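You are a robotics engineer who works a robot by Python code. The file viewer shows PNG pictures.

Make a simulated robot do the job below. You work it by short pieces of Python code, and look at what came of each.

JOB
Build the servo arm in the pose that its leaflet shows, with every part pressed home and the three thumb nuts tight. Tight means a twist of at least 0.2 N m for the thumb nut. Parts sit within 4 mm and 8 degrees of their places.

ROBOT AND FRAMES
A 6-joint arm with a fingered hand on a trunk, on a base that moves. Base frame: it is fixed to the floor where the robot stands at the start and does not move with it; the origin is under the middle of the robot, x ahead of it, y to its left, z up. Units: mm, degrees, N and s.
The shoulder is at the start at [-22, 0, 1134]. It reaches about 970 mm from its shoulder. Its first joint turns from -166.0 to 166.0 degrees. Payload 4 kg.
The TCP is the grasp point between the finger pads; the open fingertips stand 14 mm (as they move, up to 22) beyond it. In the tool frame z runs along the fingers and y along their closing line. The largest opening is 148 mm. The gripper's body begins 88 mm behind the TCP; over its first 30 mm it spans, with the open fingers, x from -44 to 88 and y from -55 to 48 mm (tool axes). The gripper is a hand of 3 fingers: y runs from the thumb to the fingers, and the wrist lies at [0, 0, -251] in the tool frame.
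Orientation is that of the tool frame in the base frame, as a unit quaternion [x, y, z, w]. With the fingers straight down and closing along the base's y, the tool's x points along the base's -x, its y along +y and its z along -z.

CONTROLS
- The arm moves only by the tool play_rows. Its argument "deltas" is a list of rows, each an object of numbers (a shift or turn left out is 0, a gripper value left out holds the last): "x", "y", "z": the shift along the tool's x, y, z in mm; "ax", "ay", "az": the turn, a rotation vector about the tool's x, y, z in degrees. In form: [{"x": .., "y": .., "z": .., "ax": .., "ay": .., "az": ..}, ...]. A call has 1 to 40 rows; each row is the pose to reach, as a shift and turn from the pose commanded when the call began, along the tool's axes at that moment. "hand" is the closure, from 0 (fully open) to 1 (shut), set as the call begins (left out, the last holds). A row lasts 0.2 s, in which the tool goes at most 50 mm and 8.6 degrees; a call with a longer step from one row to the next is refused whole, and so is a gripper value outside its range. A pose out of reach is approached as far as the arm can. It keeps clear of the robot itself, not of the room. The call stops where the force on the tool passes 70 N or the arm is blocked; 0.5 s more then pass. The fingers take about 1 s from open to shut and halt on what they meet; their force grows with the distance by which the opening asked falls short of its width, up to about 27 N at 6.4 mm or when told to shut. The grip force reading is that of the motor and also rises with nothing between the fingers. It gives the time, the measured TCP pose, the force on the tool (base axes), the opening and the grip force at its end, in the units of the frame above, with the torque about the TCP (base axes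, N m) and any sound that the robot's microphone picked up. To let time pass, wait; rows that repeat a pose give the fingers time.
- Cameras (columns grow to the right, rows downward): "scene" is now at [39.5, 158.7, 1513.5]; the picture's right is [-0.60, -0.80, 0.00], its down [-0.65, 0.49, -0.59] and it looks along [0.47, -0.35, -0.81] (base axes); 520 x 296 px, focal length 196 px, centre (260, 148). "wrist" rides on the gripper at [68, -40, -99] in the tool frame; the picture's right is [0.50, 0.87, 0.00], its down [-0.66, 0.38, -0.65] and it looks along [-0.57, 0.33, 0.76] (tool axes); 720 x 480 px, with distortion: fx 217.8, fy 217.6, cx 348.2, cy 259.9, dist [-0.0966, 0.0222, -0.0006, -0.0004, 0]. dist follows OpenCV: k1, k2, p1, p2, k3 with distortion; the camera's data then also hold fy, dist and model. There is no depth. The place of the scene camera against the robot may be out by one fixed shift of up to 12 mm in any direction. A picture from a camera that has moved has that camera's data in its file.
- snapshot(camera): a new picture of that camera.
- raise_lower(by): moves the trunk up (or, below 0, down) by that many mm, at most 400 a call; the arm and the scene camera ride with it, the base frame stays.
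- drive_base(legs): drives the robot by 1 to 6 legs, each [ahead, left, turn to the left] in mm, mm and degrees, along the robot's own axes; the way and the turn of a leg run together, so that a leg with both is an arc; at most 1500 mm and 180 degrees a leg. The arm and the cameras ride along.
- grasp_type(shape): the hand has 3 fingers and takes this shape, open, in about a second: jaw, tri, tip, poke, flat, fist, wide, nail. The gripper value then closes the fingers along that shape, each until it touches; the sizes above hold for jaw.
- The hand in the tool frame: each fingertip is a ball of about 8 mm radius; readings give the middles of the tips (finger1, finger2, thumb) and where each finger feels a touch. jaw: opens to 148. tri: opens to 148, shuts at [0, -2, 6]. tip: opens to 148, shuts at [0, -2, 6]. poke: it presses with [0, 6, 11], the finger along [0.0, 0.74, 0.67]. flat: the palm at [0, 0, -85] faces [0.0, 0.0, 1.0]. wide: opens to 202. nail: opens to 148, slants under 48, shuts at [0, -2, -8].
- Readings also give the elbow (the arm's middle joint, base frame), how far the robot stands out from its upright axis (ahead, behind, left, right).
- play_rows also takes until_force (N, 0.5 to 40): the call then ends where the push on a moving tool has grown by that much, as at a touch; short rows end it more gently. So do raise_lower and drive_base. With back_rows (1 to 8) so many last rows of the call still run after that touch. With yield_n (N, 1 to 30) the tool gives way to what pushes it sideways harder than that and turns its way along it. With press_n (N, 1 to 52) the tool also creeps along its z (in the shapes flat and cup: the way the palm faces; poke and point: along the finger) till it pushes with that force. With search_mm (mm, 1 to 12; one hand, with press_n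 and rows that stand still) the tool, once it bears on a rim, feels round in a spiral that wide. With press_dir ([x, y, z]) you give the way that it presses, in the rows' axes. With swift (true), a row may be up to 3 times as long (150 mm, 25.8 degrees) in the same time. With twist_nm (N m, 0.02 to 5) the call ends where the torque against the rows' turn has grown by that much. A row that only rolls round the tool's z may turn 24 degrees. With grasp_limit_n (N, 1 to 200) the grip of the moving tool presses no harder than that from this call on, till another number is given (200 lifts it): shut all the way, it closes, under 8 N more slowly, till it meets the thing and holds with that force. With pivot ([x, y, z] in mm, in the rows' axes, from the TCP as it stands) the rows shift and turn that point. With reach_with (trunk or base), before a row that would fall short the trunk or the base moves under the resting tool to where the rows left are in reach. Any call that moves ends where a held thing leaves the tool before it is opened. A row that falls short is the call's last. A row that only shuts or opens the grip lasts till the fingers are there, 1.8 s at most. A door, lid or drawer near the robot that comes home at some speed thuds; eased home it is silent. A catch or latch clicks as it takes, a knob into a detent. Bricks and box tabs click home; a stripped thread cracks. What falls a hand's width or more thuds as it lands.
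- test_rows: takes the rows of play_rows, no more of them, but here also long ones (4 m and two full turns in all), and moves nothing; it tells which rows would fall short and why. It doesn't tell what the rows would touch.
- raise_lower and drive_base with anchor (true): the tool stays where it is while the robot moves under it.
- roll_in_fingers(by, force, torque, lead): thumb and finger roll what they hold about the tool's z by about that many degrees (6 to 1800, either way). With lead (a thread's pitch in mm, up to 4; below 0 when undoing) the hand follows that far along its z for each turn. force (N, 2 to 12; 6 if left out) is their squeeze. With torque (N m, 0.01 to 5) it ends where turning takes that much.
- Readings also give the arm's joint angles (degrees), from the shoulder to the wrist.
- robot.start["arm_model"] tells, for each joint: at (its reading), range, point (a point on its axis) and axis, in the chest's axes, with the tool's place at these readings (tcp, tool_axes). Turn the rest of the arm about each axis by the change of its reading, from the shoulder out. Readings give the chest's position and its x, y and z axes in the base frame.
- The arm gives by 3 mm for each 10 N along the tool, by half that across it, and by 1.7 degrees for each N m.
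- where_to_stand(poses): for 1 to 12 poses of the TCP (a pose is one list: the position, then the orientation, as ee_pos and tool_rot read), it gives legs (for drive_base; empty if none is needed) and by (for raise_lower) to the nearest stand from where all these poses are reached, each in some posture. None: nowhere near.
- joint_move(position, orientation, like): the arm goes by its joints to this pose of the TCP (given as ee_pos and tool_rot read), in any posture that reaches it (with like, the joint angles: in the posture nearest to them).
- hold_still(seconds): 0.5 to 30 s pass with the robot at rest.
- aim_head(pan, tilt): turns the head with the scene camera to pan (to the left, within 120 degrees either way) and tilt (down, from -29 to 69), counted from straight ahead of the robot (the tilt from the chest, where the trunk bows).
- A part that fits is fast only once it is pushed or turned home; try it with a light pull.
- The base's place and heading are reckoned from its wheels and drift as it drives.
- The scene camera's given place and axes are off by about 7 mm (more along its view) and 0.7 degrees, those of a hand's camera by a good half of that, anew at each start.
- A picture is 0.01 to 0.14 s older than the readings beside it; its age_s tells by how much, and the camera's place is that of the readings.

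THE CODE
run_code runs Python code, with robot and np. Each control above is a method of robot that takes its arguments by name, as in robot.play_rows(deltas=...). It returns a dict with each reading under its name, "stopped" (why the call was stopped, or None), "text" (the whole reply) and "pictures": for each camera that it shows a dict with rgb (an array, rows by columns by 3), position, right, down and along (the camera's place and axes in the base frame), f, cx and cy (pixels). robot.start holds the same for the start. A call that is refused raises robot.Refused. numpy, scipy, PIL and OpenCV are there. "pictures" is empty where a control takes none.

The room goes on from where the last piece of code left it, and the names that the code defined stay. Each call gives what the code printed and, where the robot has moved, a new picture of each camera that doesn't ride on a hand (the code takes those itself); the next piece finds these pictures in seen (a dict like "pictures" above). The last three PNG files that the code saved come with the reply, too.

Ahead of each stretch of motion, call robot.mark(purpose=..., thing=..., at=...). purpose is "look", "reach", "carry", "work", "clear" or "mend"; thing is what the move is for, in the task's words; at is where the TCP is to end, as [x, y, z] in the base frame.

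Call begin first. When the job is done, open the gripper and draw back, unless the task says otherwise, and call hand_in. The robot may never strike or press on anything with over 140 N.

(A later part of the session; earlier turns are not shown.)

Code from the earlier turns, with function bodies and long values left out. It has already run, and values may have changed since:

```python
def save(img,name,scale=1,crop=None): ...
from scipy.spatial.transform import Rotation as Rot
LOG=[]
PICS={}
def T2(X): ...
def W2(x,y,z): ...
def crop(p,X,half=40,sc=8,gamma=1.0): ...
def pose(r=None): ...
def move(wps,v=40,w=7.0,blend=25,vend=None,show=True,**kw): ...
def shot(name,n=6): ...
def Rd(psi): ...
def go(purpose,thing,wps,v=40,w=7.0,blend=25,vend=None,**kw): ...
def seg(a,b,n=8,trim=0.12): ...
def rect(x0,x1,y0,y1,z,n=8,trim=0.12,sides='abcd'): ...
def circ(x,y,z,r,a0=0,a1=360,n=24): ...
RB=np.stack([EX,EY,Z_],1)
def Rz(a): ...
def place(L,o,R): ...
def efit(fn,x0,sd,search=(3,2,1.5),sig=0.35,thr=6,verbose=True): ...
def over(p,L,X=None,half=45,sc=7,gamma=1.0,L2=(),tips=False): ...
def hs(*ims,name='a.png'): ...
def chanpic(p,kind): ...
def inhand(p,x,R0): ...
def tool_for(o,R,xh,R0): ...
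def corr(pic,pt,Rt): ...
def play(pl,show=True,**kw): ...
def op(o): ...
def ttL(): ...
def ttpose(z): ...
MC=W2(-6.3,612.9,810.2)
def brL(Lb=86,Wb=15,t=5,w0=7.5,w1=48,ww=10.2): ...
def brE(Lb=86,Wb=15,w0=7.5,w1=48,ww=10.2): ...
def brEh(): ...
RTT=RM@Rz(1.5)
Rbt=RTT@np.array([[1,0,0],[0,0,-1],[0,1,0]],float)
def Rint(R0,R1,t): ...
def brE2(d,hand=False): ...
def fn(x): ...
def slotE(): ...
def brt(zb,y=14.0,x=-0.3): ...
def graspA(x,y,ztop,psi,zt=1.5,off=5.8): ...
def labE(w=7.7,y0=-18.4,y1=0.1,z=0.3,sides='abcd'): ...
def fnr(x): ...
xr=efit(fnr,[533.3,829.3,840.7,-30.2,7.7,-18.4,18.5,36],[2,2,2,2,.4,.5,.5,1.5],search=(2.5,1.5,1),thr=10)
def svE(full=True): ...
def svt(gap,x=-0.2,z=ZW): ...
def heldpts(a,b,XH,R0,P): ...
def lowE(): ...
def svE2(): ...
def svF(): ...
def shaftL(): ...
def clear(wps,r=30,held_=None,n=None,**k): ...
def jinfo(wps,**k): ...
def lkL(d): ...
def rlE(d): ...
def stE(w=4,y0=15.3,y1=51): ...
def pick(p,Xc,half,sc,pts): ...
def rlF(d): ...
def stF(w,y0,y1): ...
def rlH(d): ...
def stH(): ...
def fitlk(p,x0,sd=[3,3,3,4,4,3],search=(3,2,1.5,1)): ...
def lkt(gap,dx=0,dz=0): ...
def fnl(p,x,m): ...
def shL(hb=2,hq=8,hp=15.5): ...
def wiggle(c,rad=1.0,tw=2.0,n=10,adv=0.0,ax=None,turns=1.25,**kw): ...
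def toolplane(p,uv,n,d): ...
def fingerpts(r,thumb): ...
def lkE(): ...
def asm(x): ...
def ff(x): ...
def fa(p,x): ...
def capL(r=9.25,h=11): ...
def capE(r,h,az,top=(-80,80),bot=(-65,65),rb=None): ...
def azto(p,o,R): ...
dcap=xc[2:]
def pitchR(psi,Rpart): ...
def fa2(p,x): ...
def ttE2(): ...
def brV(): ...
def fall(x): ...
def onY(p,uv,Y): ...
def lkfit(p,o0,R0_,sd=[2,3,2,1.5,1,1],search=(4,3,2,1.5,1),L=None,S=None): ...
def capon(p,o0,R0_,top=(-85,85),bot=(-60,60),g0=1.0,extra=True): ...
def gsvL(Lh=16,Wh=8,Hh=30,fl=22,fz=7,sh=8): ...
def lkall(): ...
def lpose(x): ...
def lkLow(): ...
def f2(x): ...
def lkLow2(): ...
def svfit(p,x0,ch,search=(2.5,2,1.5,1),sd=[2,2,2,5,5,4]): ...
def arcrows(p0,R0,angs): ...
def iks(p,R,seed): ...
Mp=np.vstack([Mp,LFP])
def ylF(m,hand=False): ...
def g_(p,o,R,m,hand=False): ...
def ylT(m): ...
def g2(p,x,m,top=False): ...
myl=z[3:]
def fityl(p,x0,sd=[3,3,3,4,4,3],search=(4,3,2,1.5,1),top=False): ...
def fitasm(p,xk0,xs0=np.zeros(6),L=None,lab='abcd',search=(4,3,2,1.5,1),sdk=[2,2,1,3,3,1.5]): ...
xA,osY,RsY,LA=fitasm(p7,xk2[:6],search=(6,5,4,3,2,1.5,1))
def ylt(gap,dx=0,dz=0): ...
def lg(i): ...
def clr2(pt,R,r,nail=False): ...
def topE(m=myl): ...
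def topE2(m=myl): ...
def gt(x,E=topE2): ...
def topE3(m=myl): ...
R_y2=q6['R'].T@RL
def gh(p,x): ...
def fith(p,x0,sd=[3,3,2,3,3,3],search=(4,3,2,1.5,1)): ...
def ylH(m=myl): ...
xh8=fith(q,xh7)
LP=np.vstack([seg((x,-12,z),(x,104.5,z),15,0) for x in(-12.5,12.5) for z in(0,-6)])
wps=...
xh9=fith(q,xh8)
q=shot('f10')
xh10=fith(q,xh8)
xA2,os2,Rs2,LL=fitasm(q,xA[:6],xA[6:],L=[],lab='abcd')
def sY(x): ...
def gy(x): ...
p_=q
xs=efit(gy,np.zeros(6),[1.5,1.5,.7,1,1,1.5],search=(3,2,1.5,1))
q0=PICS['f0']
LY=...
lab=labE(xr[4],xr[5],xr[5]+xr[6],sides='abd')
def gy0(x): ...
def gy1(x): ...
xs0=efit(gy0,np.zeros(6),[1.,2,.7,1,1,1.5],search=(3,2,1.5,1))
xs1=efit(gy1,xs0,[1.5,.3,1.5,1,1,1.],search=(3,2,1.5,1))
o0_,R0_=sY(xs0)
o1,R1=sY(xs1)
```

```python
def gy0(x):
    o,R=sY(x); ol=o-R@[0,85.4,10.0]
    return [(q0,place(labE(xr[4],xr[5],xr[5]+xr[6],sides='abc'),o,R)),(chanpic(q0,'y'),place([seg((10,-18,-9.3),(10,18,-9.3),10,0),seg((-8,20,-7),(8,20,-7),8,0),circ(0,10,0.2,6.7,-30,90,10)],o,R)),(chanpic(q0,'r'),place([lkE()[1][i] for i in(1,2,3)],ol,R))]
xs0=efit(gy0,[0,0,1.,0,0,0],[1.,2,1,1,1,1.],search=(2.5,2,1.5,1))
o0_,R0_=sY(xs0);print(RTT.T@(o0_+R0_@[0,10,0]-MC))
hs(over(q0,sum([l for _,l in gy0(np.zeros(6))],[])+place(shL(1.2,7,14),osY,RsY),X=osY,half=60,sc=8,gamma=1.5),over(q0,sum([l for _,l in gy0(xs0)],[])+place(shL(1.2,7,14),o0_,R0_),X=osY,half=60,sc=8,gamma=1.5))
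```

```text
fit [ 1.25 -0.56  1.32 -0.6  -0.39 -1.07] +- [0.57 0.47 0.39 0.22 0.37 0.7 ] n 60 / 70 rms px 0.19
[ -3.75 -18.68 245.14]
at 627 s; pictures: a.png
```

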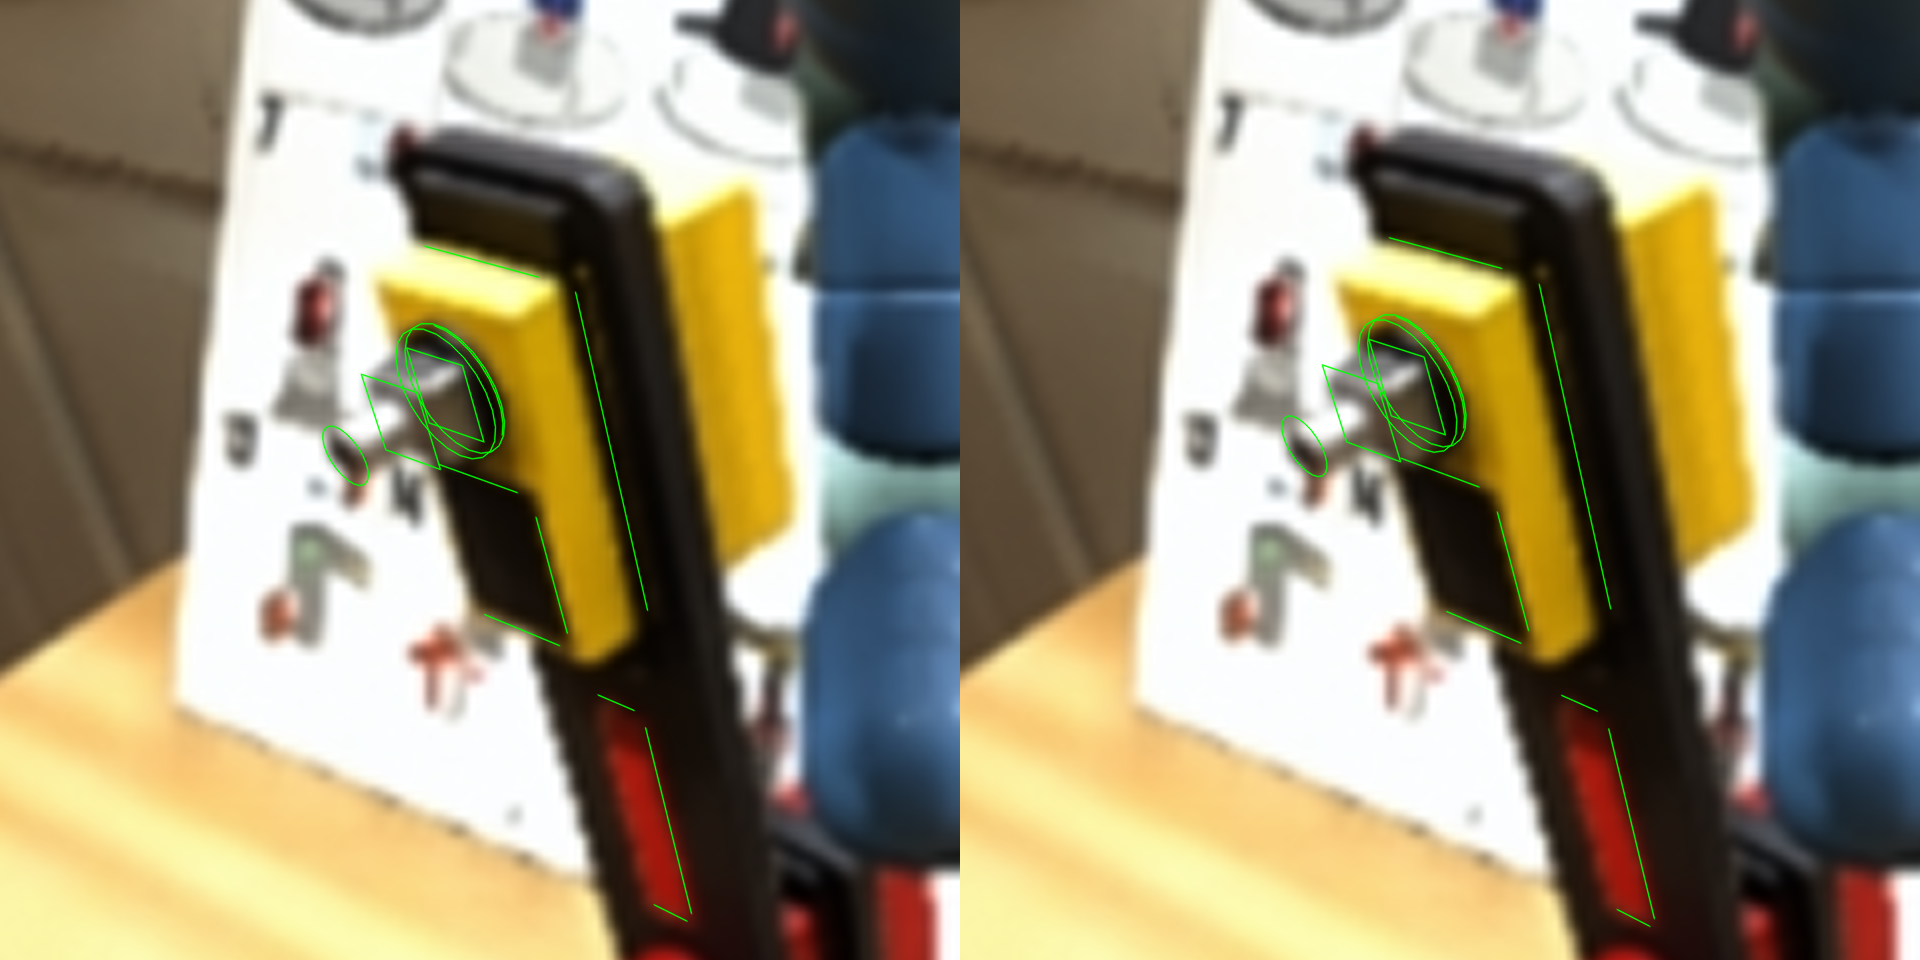

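```python
xs1=efit(gy1,[1.3,-1.0,-1.2,0,0,0],[1.5,.05,1.5,.7,.7,.7],search=(3,2,1.5,1))
oS,RS=sY(xs1); print(RTT.T@(oS+RS@[0,10,0]-MC))
RS=Rot.from_rotvec(RTT@(xs1[3:]*0.5),degrees=True).as_matrix()@RsY; foot=sY(xs1)[0]+sY(xs1)[1]@[0,10,0]
def tgtY(gap,xh,dx=0,dz=0): return tool_for(foot+RS@[dx,dz,7.2+gap],RS@Rz(90),xh,R_y2)
o,R=inhand(q,xh10,R_y2); print('now',RS.T@(o-foot),Rot.from_matrix((RS@Rz(90)).T@R).as_rotvec(degrees=True))
P=[corr(q,*tgtY(g,xh10)) for g in (20,17,14.5,12.5,10.5,8.5,7)]
p0,R0=pose(); P[0]=((P[0][0]+p0+RS@[0,0,-4])/2,Rint(R0,P[0][1],.6))
robot.mark(purpose='carry',thing='yellow-stripe link',at=[float(v) for v in tgtY(0,xh10)[0]])
r=play(P,until_force=2)
q=shot('f11'); xh11=fith(q,xh10)
o,R=inhand(q,xh11,R_y2); print('now',RS.T@(o-foot),Rot.from_matrix((RS@Rz(90)).T@R).as_rotvec(degrees=True))
hs(over(q,sum([l for _,l in gh(q,xh11)],[]),half=95,sc=5),over(q,place(shL(1.2,7,14),foot-RS@[0,10,0],RS),X=foot,half=45,sc=10,gamma=.6))
```

```text
fit [ 1.11 -1.01 -1.29 -0.34 -0.22 -0.52] +- [0.08 0.05 0.07 0.15 0.12 0.58] n 52 / 52 rms px 0.16
[ -3.86 -19.18 242.54]
now [-0.39  0.96 30.04] [ 1.57 -1.47  1.46]
t 628.5 bench [ -13.1   584.61 1053.34] off [ 0.84 -0.41  0.62] [-0.14 -0.18  0.23] F [ 0.07 -0.5   0.  ] T [-0.07  0.   -0.01] open 26.1 gf 5.2
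    fingertips: [[16.6, 7.6, -8.4], [-17.4, 11.0, -8.1], [0.3, -22.6, -8.1]]
    touch: [[11.1, 8.6, -0.8], [-16.0, 4.6, -1.8], [-5.3, -17.3, -1.6]]
    joint angles: [-64.6, 40.6, 0.0, 124.2, -104.6, 94.4, -44.3]
fit [ 2.63 -0.32 -6.21  1.86 -1.07 -2.32] +- [0.46 0.21 0.56 0.35 0.41 0.21] n 74 / 80 rms px 0.21
  pitch,roll,yaw [ 1.85 -0.95  2.38]
now [ 1.02  2.55 15.46] [-1.99  0.22  1.11]
at 629 s; pictures: scene, a.png
```

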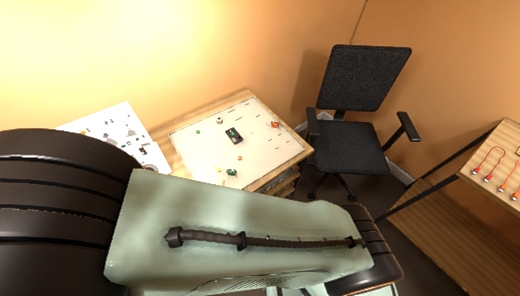

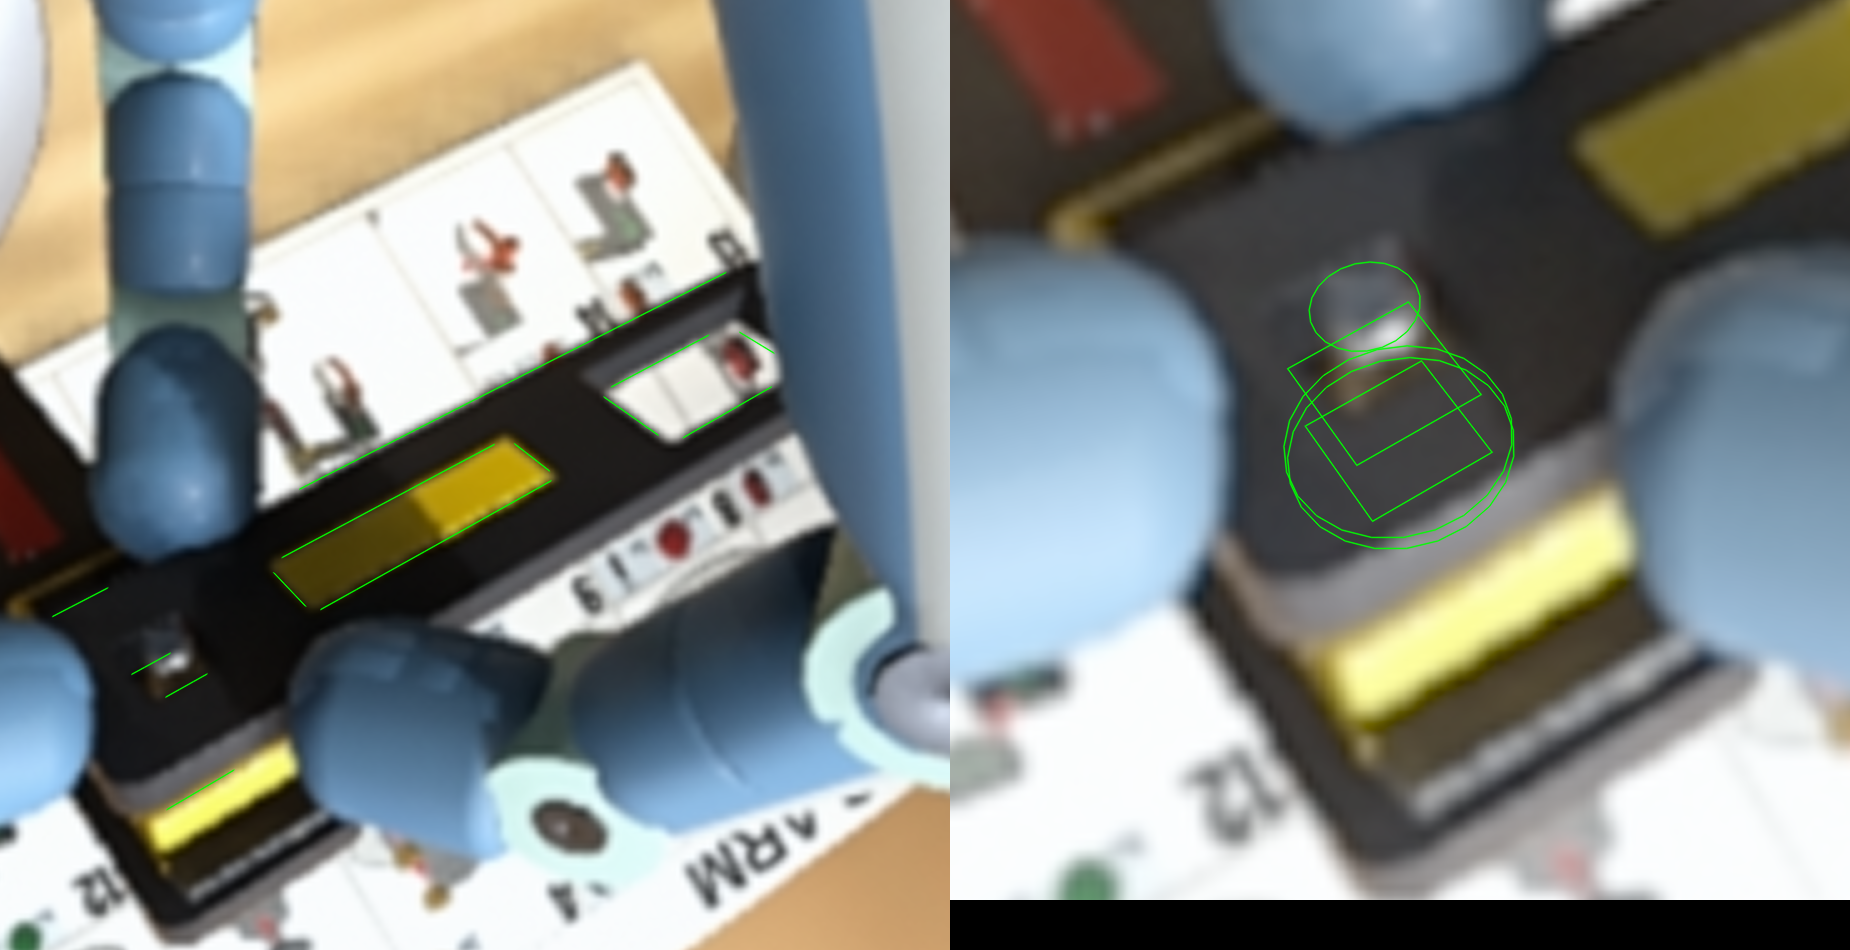

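```python
def gh2(p,x):
    o,R=inhand(p,x,R_y2);L,S=ylH(); return [(p,place(L[1:6],o,R)),(chanpic(p,'y'),place(S,o,R))]
for n_ in ('f7','f8','f9','f10','f11'):
    x=efit(lambda x:gh2(PICS[n_],x),xh9,[3,3,2,3,3,3],search=(3,2,1.5,1),verbose=False); print(n_,x[:3],R_y2.T@x[3:])
xh11=efit(lambda x:gh2(q,x),xh10,[2,2,.3,3,3,3],search=(3,2,1.5,1))
o,R=inhand(q,xh11,R_y2); print('now',RS.T@(o-foot),Rot.from_matrix((RS@Rz(90)).T@R).as_rotvec(degrees=True))
LY2=[seg((10,14,-6.5),(10,18,-6.5),4,0),seg((-8,20,-7),(8,20,-7),8,0),seg((10,20,-1.5),(10,20,-6),4,0)]
def gy2(x):
    o,R=sY(x); ol=o-R@[0,85.4,10.0]
    return [(chanpic(q,'y'),place(LY2,o,R)),(chanpic(q,'r'),place(lkE()[1],ol,R))]
xs2=efit(gy2,xs1,[1.5,.05,1.5,.5,.5,.3],search=(3,2,1.5,1))
f2=sY(xs2)[0]+sY(xs2)[1]@[0,10,0]; print(RS.T@(f2-foot),'rel',RS.T@(o-f2))
hs(over(q,sum([l for _,l in gy2(xs2)],[])+place(rect(-4.3,4.3,-4.3,4.3,0,2,0),o,R),X=foot,half=60,sc=8,gamma=.5),crop(q,foot,25,19,.4)[0])
```

```text
f7 [ 0.84  1.11 -4.93] [ 1.83 -0.31  0.23]
f8 [ 0.87  0.93 -4.79] [ 2.82  0.36 -0.17]
f9 [-0.    1.1  -3.59] [ 2.8  -0.39  0.14]
f10 [-0.04  1.17 -3.02] [ 4.29 -1.05  1.12]
f11 [-0.36  1.32 -2.58] [ 3.95 -0.12  0.72]
fit [ 0.41  0.97 -3.44  2.17 -2.85 -1.  ] +- [0.27 0.15 0.28 0.37 0.25 0.17] n 62 / 63 rms px 0.17
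now [ 0.04  0.3  12.6 ] [-0.3   0.71 -0.28]
fit [ 1.48 -1.01 -0.78 -0.25  0.17 -0.48] +- [0.08 0.05 0.08 0.13 0.09 0.29] n 43 / 44 rms px 0.14
[ 0.45  0.49 -0.  ] rel [-0.41 -0.19 12.6 ]
at 629 s; pictures: a.png
```

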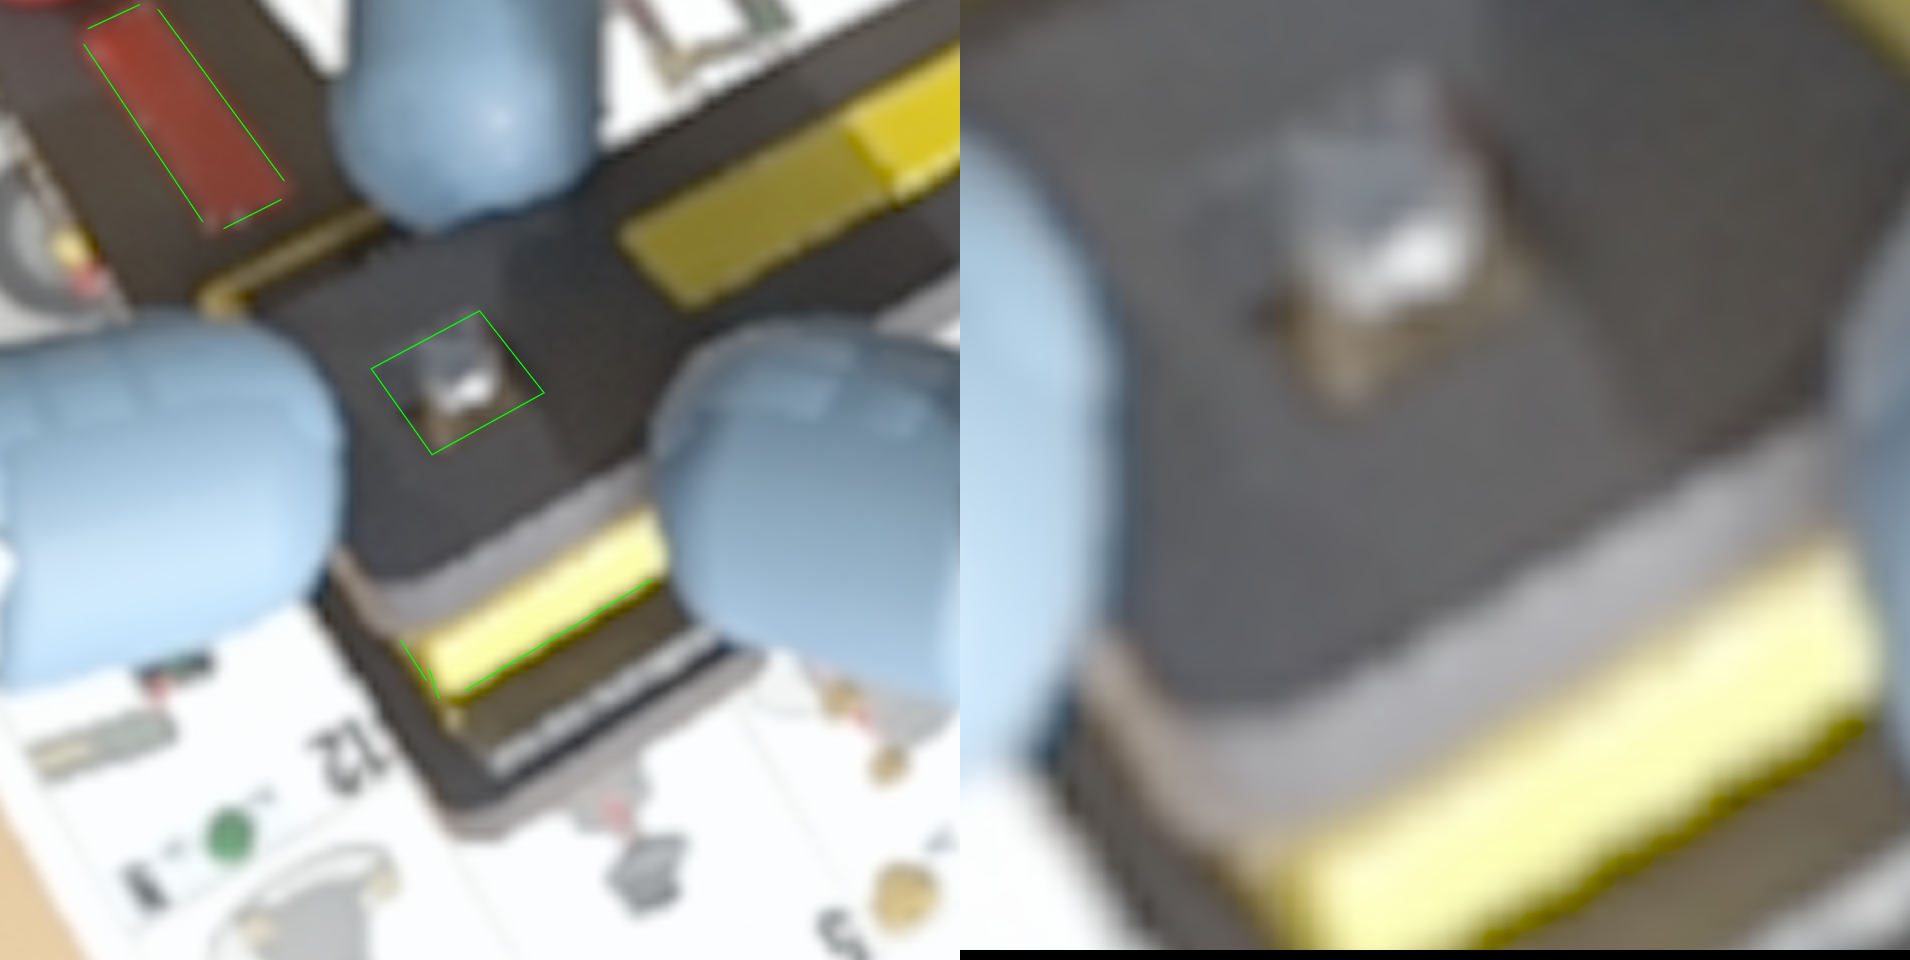

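```python
p0,R0=pose(); ax=-RS[:,2]
lat=RS@[0.4,0.2,0]
pl=[(p0+lat+ax*s,R0) for s in (1.2,2.6,4,5.5)]
pl+=arcrows(pl[-1][0],R0,[0.8,1.6,2.4,3.2,3.9,4.5])
pe,Re=pl[-1]; ax2=Re@R0.T@ax
pl+=[(pe+ax2*s,Re) for s in (1,2,3,4,5,6)]
robot.mark(purpose='work',thing='yellow-stripe link',at=[float(v) for v in pe])
pS,RS0=p0.copy(),R0.copy()
r=play(pl,until_force=4)
q=shot('f12')
xh12=efit(lambda x:gh2(q,x),xh11,[2,2,2,4,4,4],search=(4,3,2,1.5,1))
o,R=inhand(q,xh12,R_y2); print('now',RS.T@(o-foot),Rot.from_matrix((RS@Rz(90)).T@R).as_rotvec(degrees=True))
hs(over(q,sum([l for _,l in gh2(q,xh12)],[]),half=95,sc=5),crop(q,o,35,13.5,.5)[0])
```

```text
t 632.2 bench [ -11.    606.08 1055.68] off [ 0.4  -2.33  0.2 ] [0.09 0.31 0.2 ] F [-0.68 -2.51 -0.8 ] T [ 0.02 -0.02  0.  ] open 26.2 gf 8.1
    fingertips: [[17.5, 9.5, -9.2], [-18.8, 11.1, -7.8], [0.2, -21.6, -8.0]]
    touch: [[13.1, 6.3, -1.9], [-17.0, 4.6, -0.8], [-5.3, -17.2, -0.9]]
    joint angles: [-62.1, 37.4, 0.0, 123.5, -106.0, 88.4, -47.9]
fit [-0.01  1.06 -3.63  1.84 -2.05 -0.23] +- [0.59 0.29 0.66 0.36 0.41 0.26] n 62 / 63 rms px 0.17
now [ 0.2   2.   -8.66] [-1.05  4.9  -1.5 ]
at 632 s; pictures: scene, a.png
```

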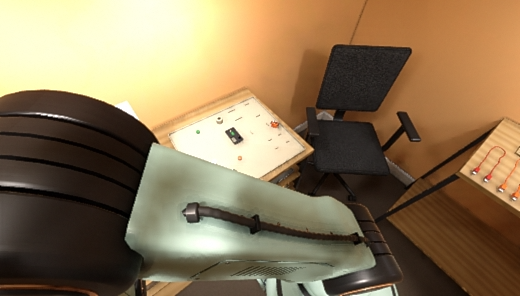

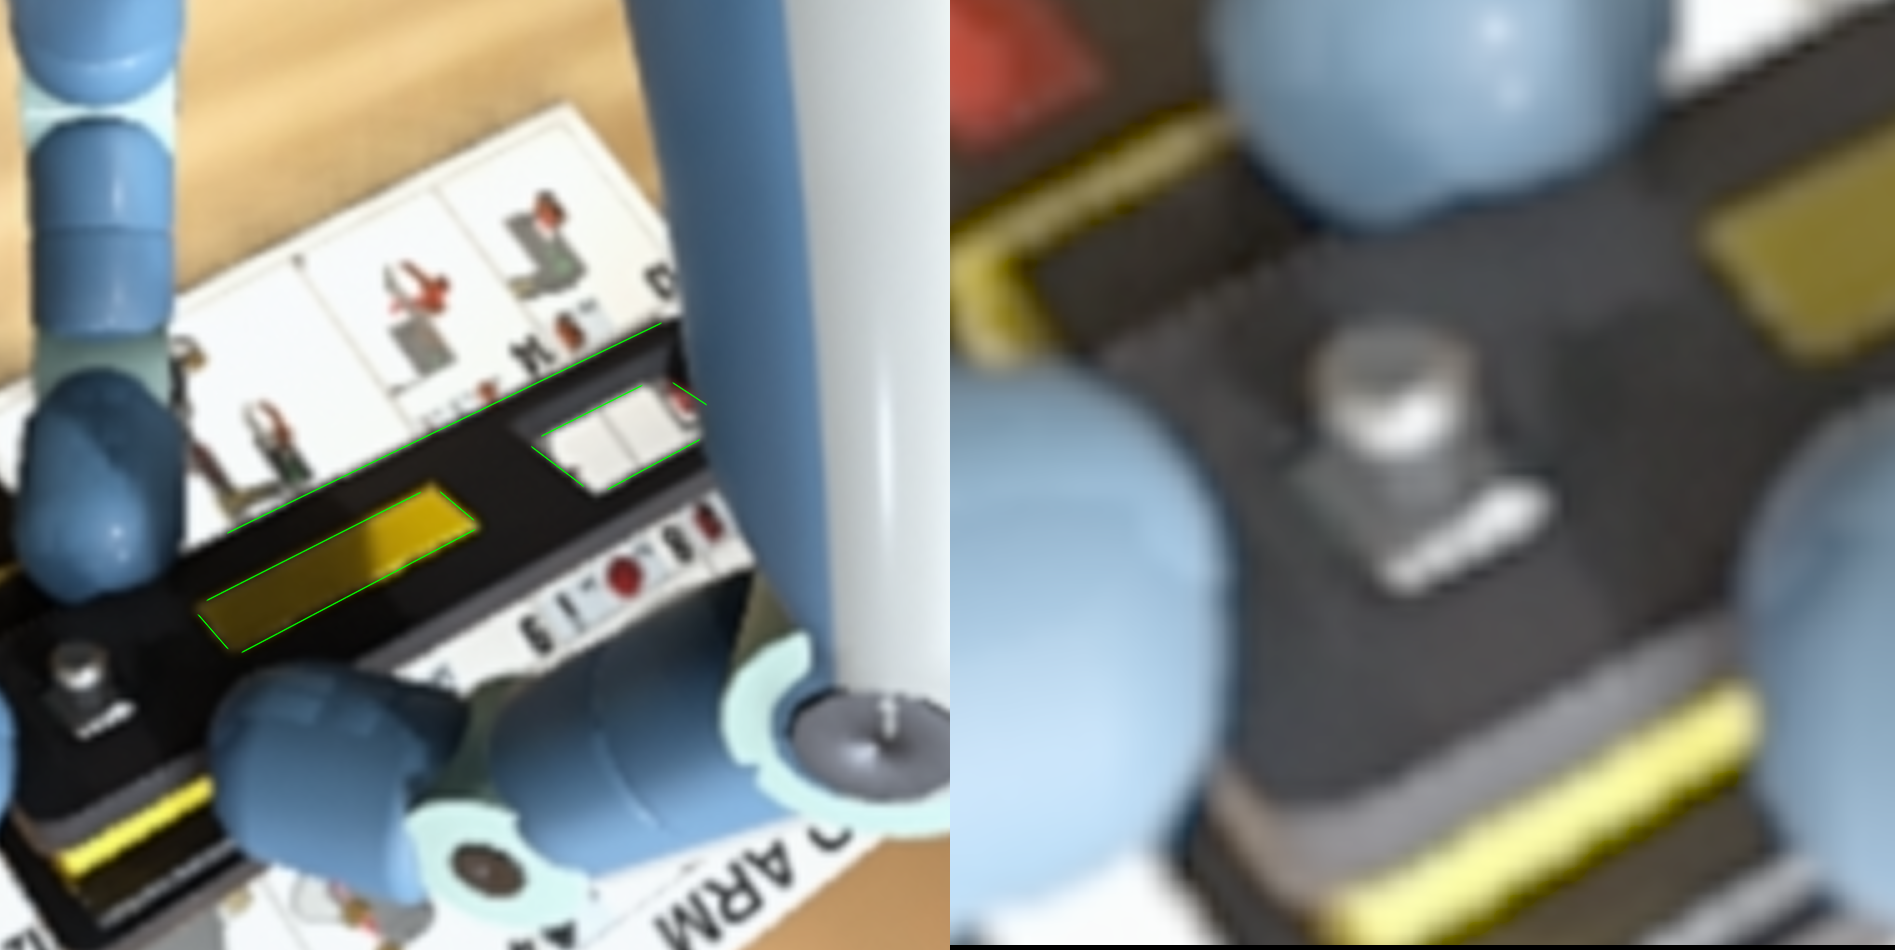

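```python
p0,R0=pose()
r=play([(p0+ax2*s,R0) for s in (0.8,1.6,2.4,3.2,4)],until_force=3)
q=shot('f13')
xh13=efit(lambda x:gh2(q,x),xh12,[2,2,2,4,4,4],search=(4,3,2,1.5,1))
o,R=inhand(q,xh13,R_y2); print('now',RS.T@(o-foot),Rot.from_matrix((RS@Rz(90)).T@R).as_rotvec(degrees=True))
hs(q['rgb'],crop(q,o,35,10,.5)[0])
```

```text
t 634.1 bench [ -11.99  607.25 1055.37] off [-0.68 -3.28 -0.34] [0.05 0.28 0.29] F [ 0.72 -3.94 -1.5 ] T [0.01 0.   0.03] open 26.2 gf 8.4
    fingertips: [[17.0, 8.1, -8.1], [-18.5, 11.6, -8.6], [0.2, -21.6, -8.0]]
    touch: [[12.1, 6.9, -0.6], [-16.9, 3.7, -2.8], [-3.8, -17.2, -1.9]]
    joint angles: [-61.8, 37.4, 0.0, 123.4, -106.4, 88.2, -48.0]
    heard: snap
    stopped in row 5: the force on the tool changed by as much as was asked; the commanded pose now lies on the row's line, as far along as the tool got
fit [-0.18  0.97 -3.1   0.66 -4.05 -0.44] +- [0.59 0.29 0.68 0.38 0.45 0.27] n 61 / 63 rms px 0.15
now [ -1.27   1.68 -10.49] [ 0.2   6.91 -1.49]
at 634 s; pictures: scene, a.png
```

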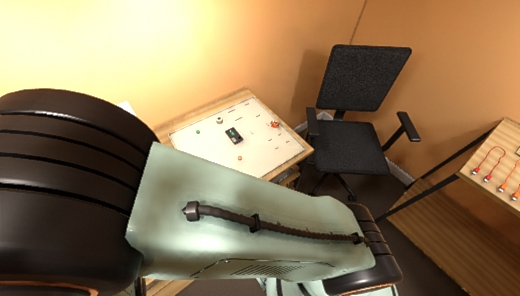

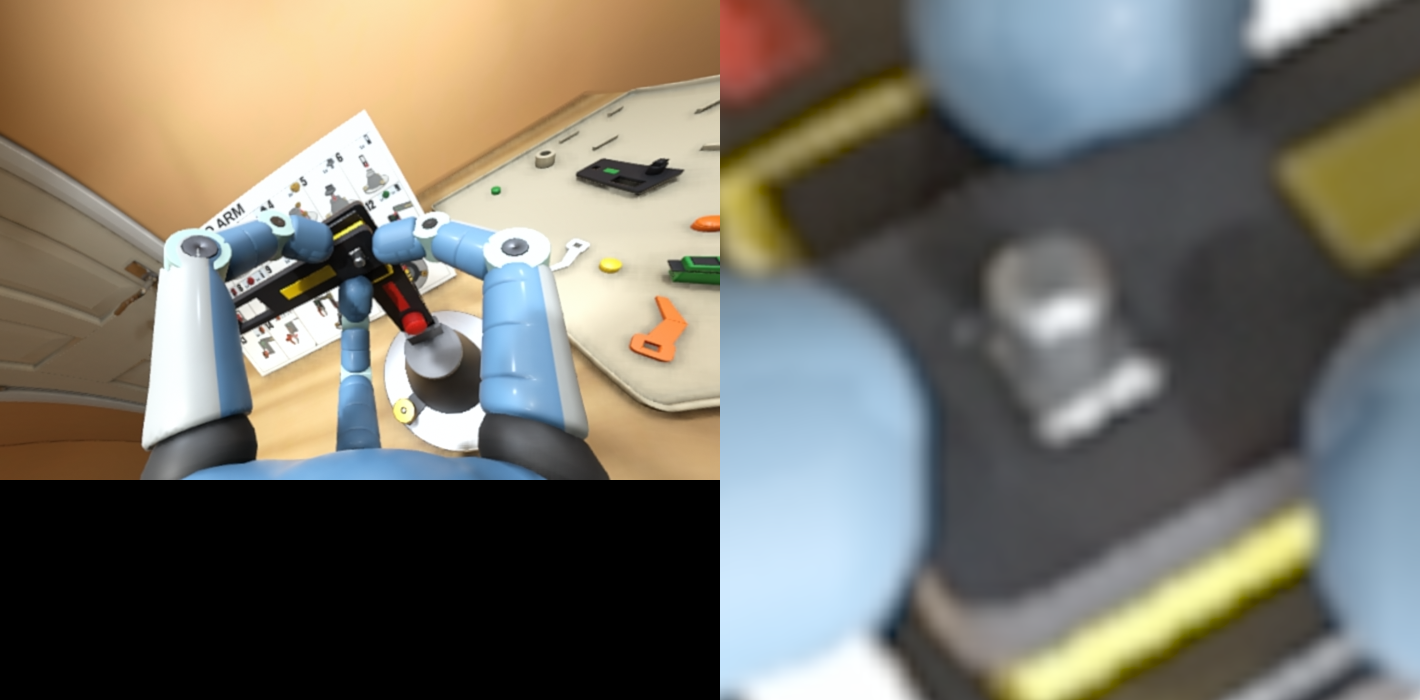

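```python
p0,R0=pose()
back=[(p0-ax2*s,R0) for s in (3,6.5)]
back+=arcrows(back[-1][0],R0,[-1.2,-2.4,-3.6,-4.6])
back+=[(back[-1][0]-ax*1.5,back[-1][1])]
robot.mark(purpose='clear',thing='yellow-stripe link',at=[float(v) for v in back[-1][0]-ax*45])
r=play(back)
p0,R0=pose()
r=play([(p0-ax*s+W2(0.25*s,0,0)*(s>12),R0) for s in (0.5,1.5,5,14,28,42)],hand=op(46))
q=shot('f14'); save(q['rgb'],'a.png',2)
for i in (257,260,264): print(LOG[i]['joint angles'],T2(Rot.from_quat(LOG[i]['tool_rot']).as_matrix()[:,1]).round(2))
```

```text
t 635.8 bench [ -13.08  590.55 1052.8 ] off [ 0.08  0.25 -0.58] [ 0.05 -0.04  0.02] F [-0.15  0.38 -1.9 ] T [-0.02  0.01  0.01] open 26.2 gf 6.0
    fingertips: [[16.5, 8.9, -8.6], [-19.3, 10.9, -8.4], [0.2, -21.6, -8.0]]
    touch: [[12.8, 4.9, -1.1], [-16.7, 3.7, -1.3], [-5.4, -17.3, -1.3]]
    joint angles: [-63.9, 40.8, 0.0, 123.8, -105.2, 94.4, -44.2]
t 638.1 bench [  -5.58  547.89 1051.27] off [ 1.06 -0.63 -0.7 ] [0.15 0.03 0.03] F [-0.51  0.03  0.3 ] T [ 0.01  0.02 -0.02] open 47.7 gf 0.1
    fingertips: [[26.2, 16.3, -8.4], [-26.9, 15.2, -8.1], [0.1, -31.5, -7.9]]
    joint angles: [-69.1, 40.6, 0.0, 127.9, -99.8, 96.5, -40.6]
[-12.6, 35.8, 0.0, 111.6, -3.6, 25.6, -96.4] [-0.93 -0.38  0.  ]
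[-61.4, 54.2, 0.0, 124.0, -112.9, 97.2, 64.4] [-0.9   0.1  -0.42]
[-59.3, 54.1, 0.0, 123.4, -115.9, 97.1, 66.0] [-0.92  0.09 -0.38]
at 638 s; pictures: scene, a.png
```

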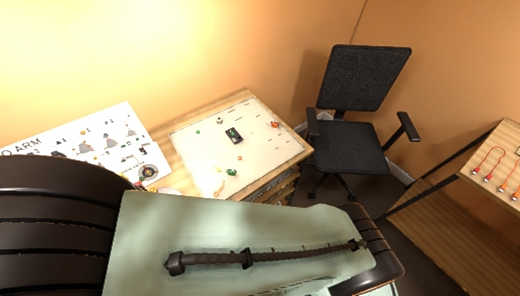

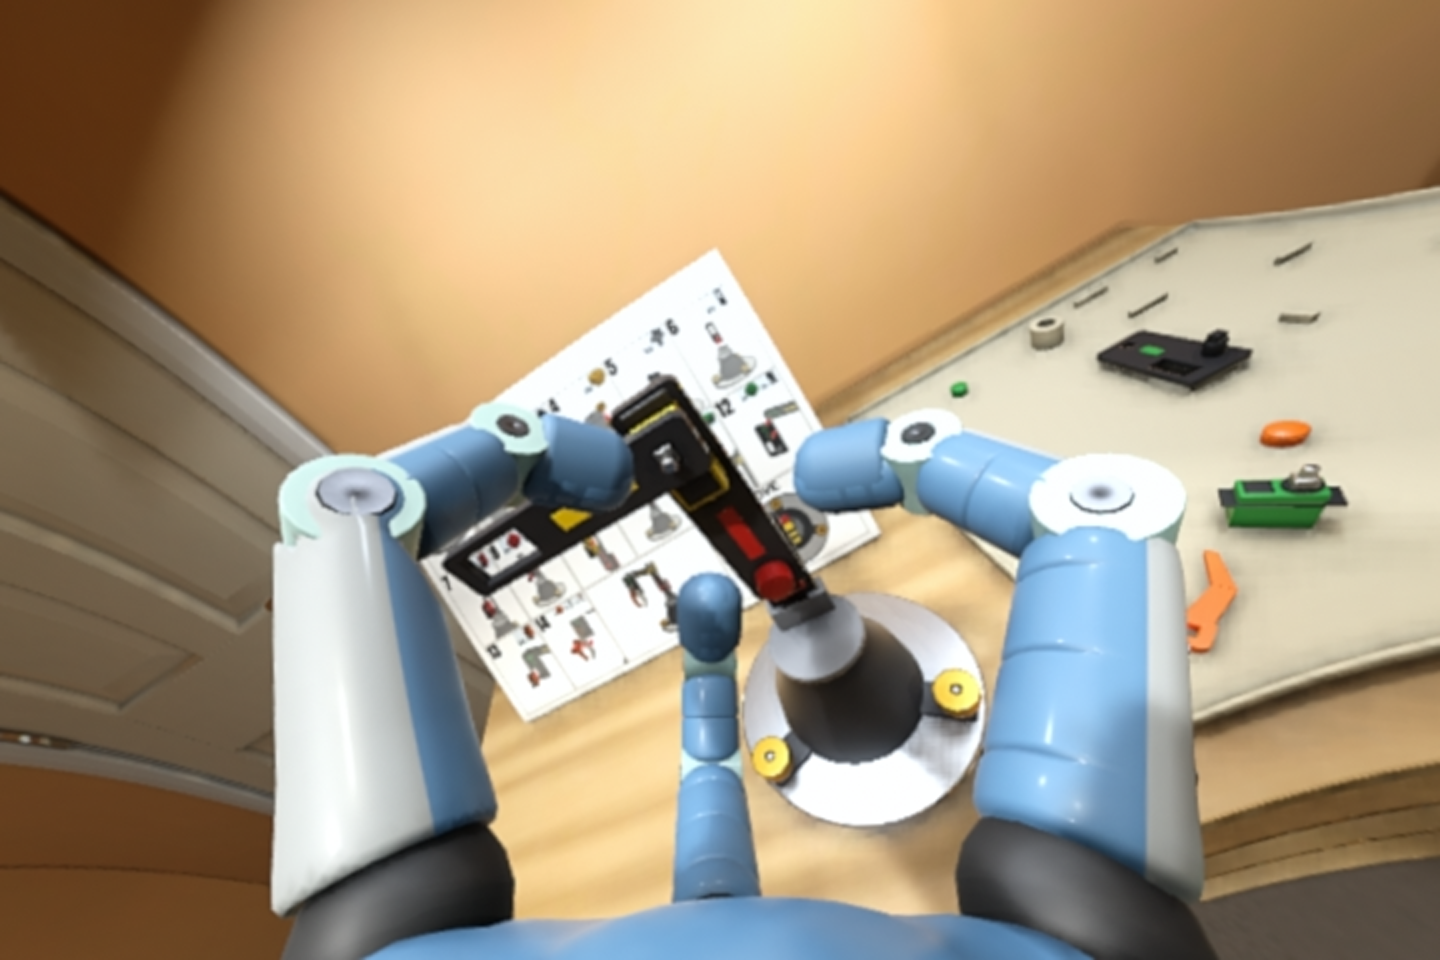

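```python
OYL=foot+RS@[0,0,7.2]; RYL=RS@Rz(90)
def ypose(x): return OYL+RTT@x[:3],Rot.from_rotvec(RTT@x[3:6],degrees=True).as_matrix()@RYL
Wf,Wn,e_,Lt,w0,w1,ww,h_,t_,sw,s0,s1=myl
def gyl(p,x,L,S,red=True):
    o,R=ypose(x); out=[(p,place(L,o,R)),(chanpic(p,'y'),place(S,o,R))]
    if red:
        Rr=R@Rz(-90)@Rot.from_rotvec(x[6:9],degrees=True).as_matrix(); ol=o-Rr@[0,95.4,17.2]
        out.append((chanpic(p,'r'),place(lkE()[1],ol,Rr)))
    return out
L=[seg((-12.6,20,-.4),(-12.6,100,-.4),18,0),seg((-9,Lt,-.3),(9,Lt,-.3),6,0),seg((-3,w0,0),(6,w0,0),5,0),seg((ww,w0+2,0),(ww,w1-8,0),6,0),seg((-ww,w0+6,-t_),(-ww,w1-4,-t_),6,0),seg((12.5,76,-t_),(12.5,98,-t_),6,0)]
S=[seg((-sw,s1-14,.2),(-sw,s1-2,.2),5,0),seg((-3,s1,.2),(3,s1,.2),4,0)]
xY=efit(lambda x:gyl(q,x,L,S),np.zeros(9),[1.5,2,.7,1.5,2,2,1,1,2],search=(4,3,2,1.5,1))
o,R=ypose(xY); print('hole',RTT.T@(o-MC),'far',RTT.T@(o+R@[0,81.4,0]-MC),Rot.from_matrix(RTT.T@R@Rz(-90)@Rbt.T@RTT).as_rotvec(degrees=True))
hs(over(q,sum([l for _,l in gyl(q,xY,L,S)],[])+[circ(0,0,6.8,3)@R.T+o],half=110,sc=6,gamma=.7))
```

```text
fit [-1.35  1.22 -0.45 -0.31  0.76 -0.24  0.13  0.18  1.3 ] +- [0.37 0.79 0.42 0.57 0.21 0.3  0.49 0.85 0.44] n 81 / 84 rms px 0.16
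hole [ -5.25 -25.16 241.84] far [-86.62 -24.24 239.56] [ 1.61 -1.62 -0.63]
at 638 s; pictures: a.png
```

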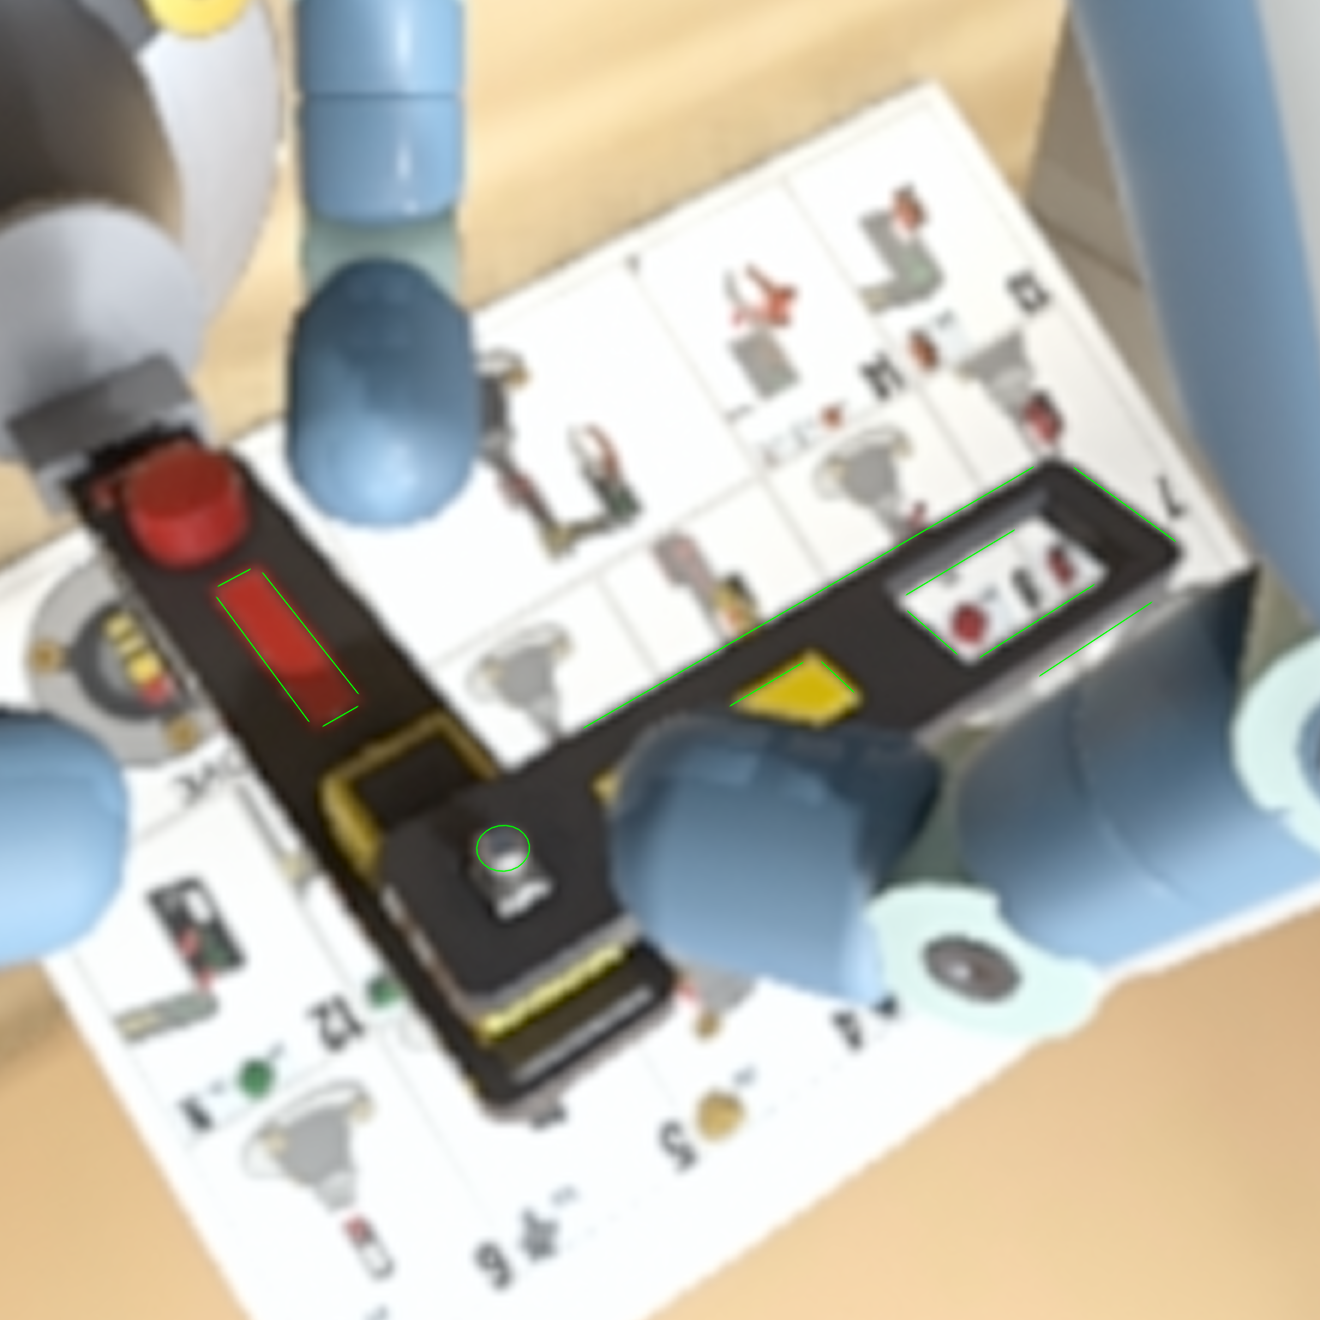

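```python
OYL,RYL=ypose(xY)
Mp=np.vstack([Mp,OYL+LP@RYL.T])
p0,R0=pose(); Rc_=Rd(3); ph=W2(241.5,631.2,834)
wps=[(W2(60,535,1025),Rint(R0,Rc_,0.25)),(W2(215,610,905),Rint(R0,Rc_,0.9)),(ph,Rc_)]
jinfo(wps,blend=35); print(clear(wps,r=30,blend=35))
r=go('reach','yellow cap',wps,blend=35,hand=op(24))
q=shot('yc0')
def gc(x): 
    o=W2(*x[:3]); return [(q,place(capE(*dcap,azto(q,o,RB)),o,RB))]
xc=efit(gc,[241.5,631.2,813.4],[3,3,.5],search=(4,3,2,1.5,1))
hs(over(q,gc(xc)[0][1],half=60,sc=8),q['rgb'])
```

```text
rows 21 minJ5 24.0 steps [ 5.  4.  3. 11.  5. 10.] J6 -85.0 -27.0 end [ -7.  35. 114.  -2.  24. -85.   0.]
[ 27.  26.  33.  43.  54.  61.  60.  56.  51.  45.  46.  49.  58.  59.  73.  91. 116. 135. 130. 126. 125.]
t 642.8 bench [241.11 631.19 834.25] off [-0.39 -0.01  0.25] [ 0.02 -0.09  0.01] F [-0.85 -0.41  0.7 ] T [-0.03  0.02  0.  ] open 23.3 gf 0.1
    fingertips: [[17.2, 10.2, -8.6], [-17.3, 10.1, -8.2], [0.1, -20.4, -7.6]]
    joint angles: [-6.7, 35.2, 0.0, 113.5, -2.2, 24.1, -84.5]
fit [240.63 633.13 813.13] +- [0.15 0.19 0.36] n 33 / 34 rms px 0.15
at 643 s; pictures: scene, a.png
```

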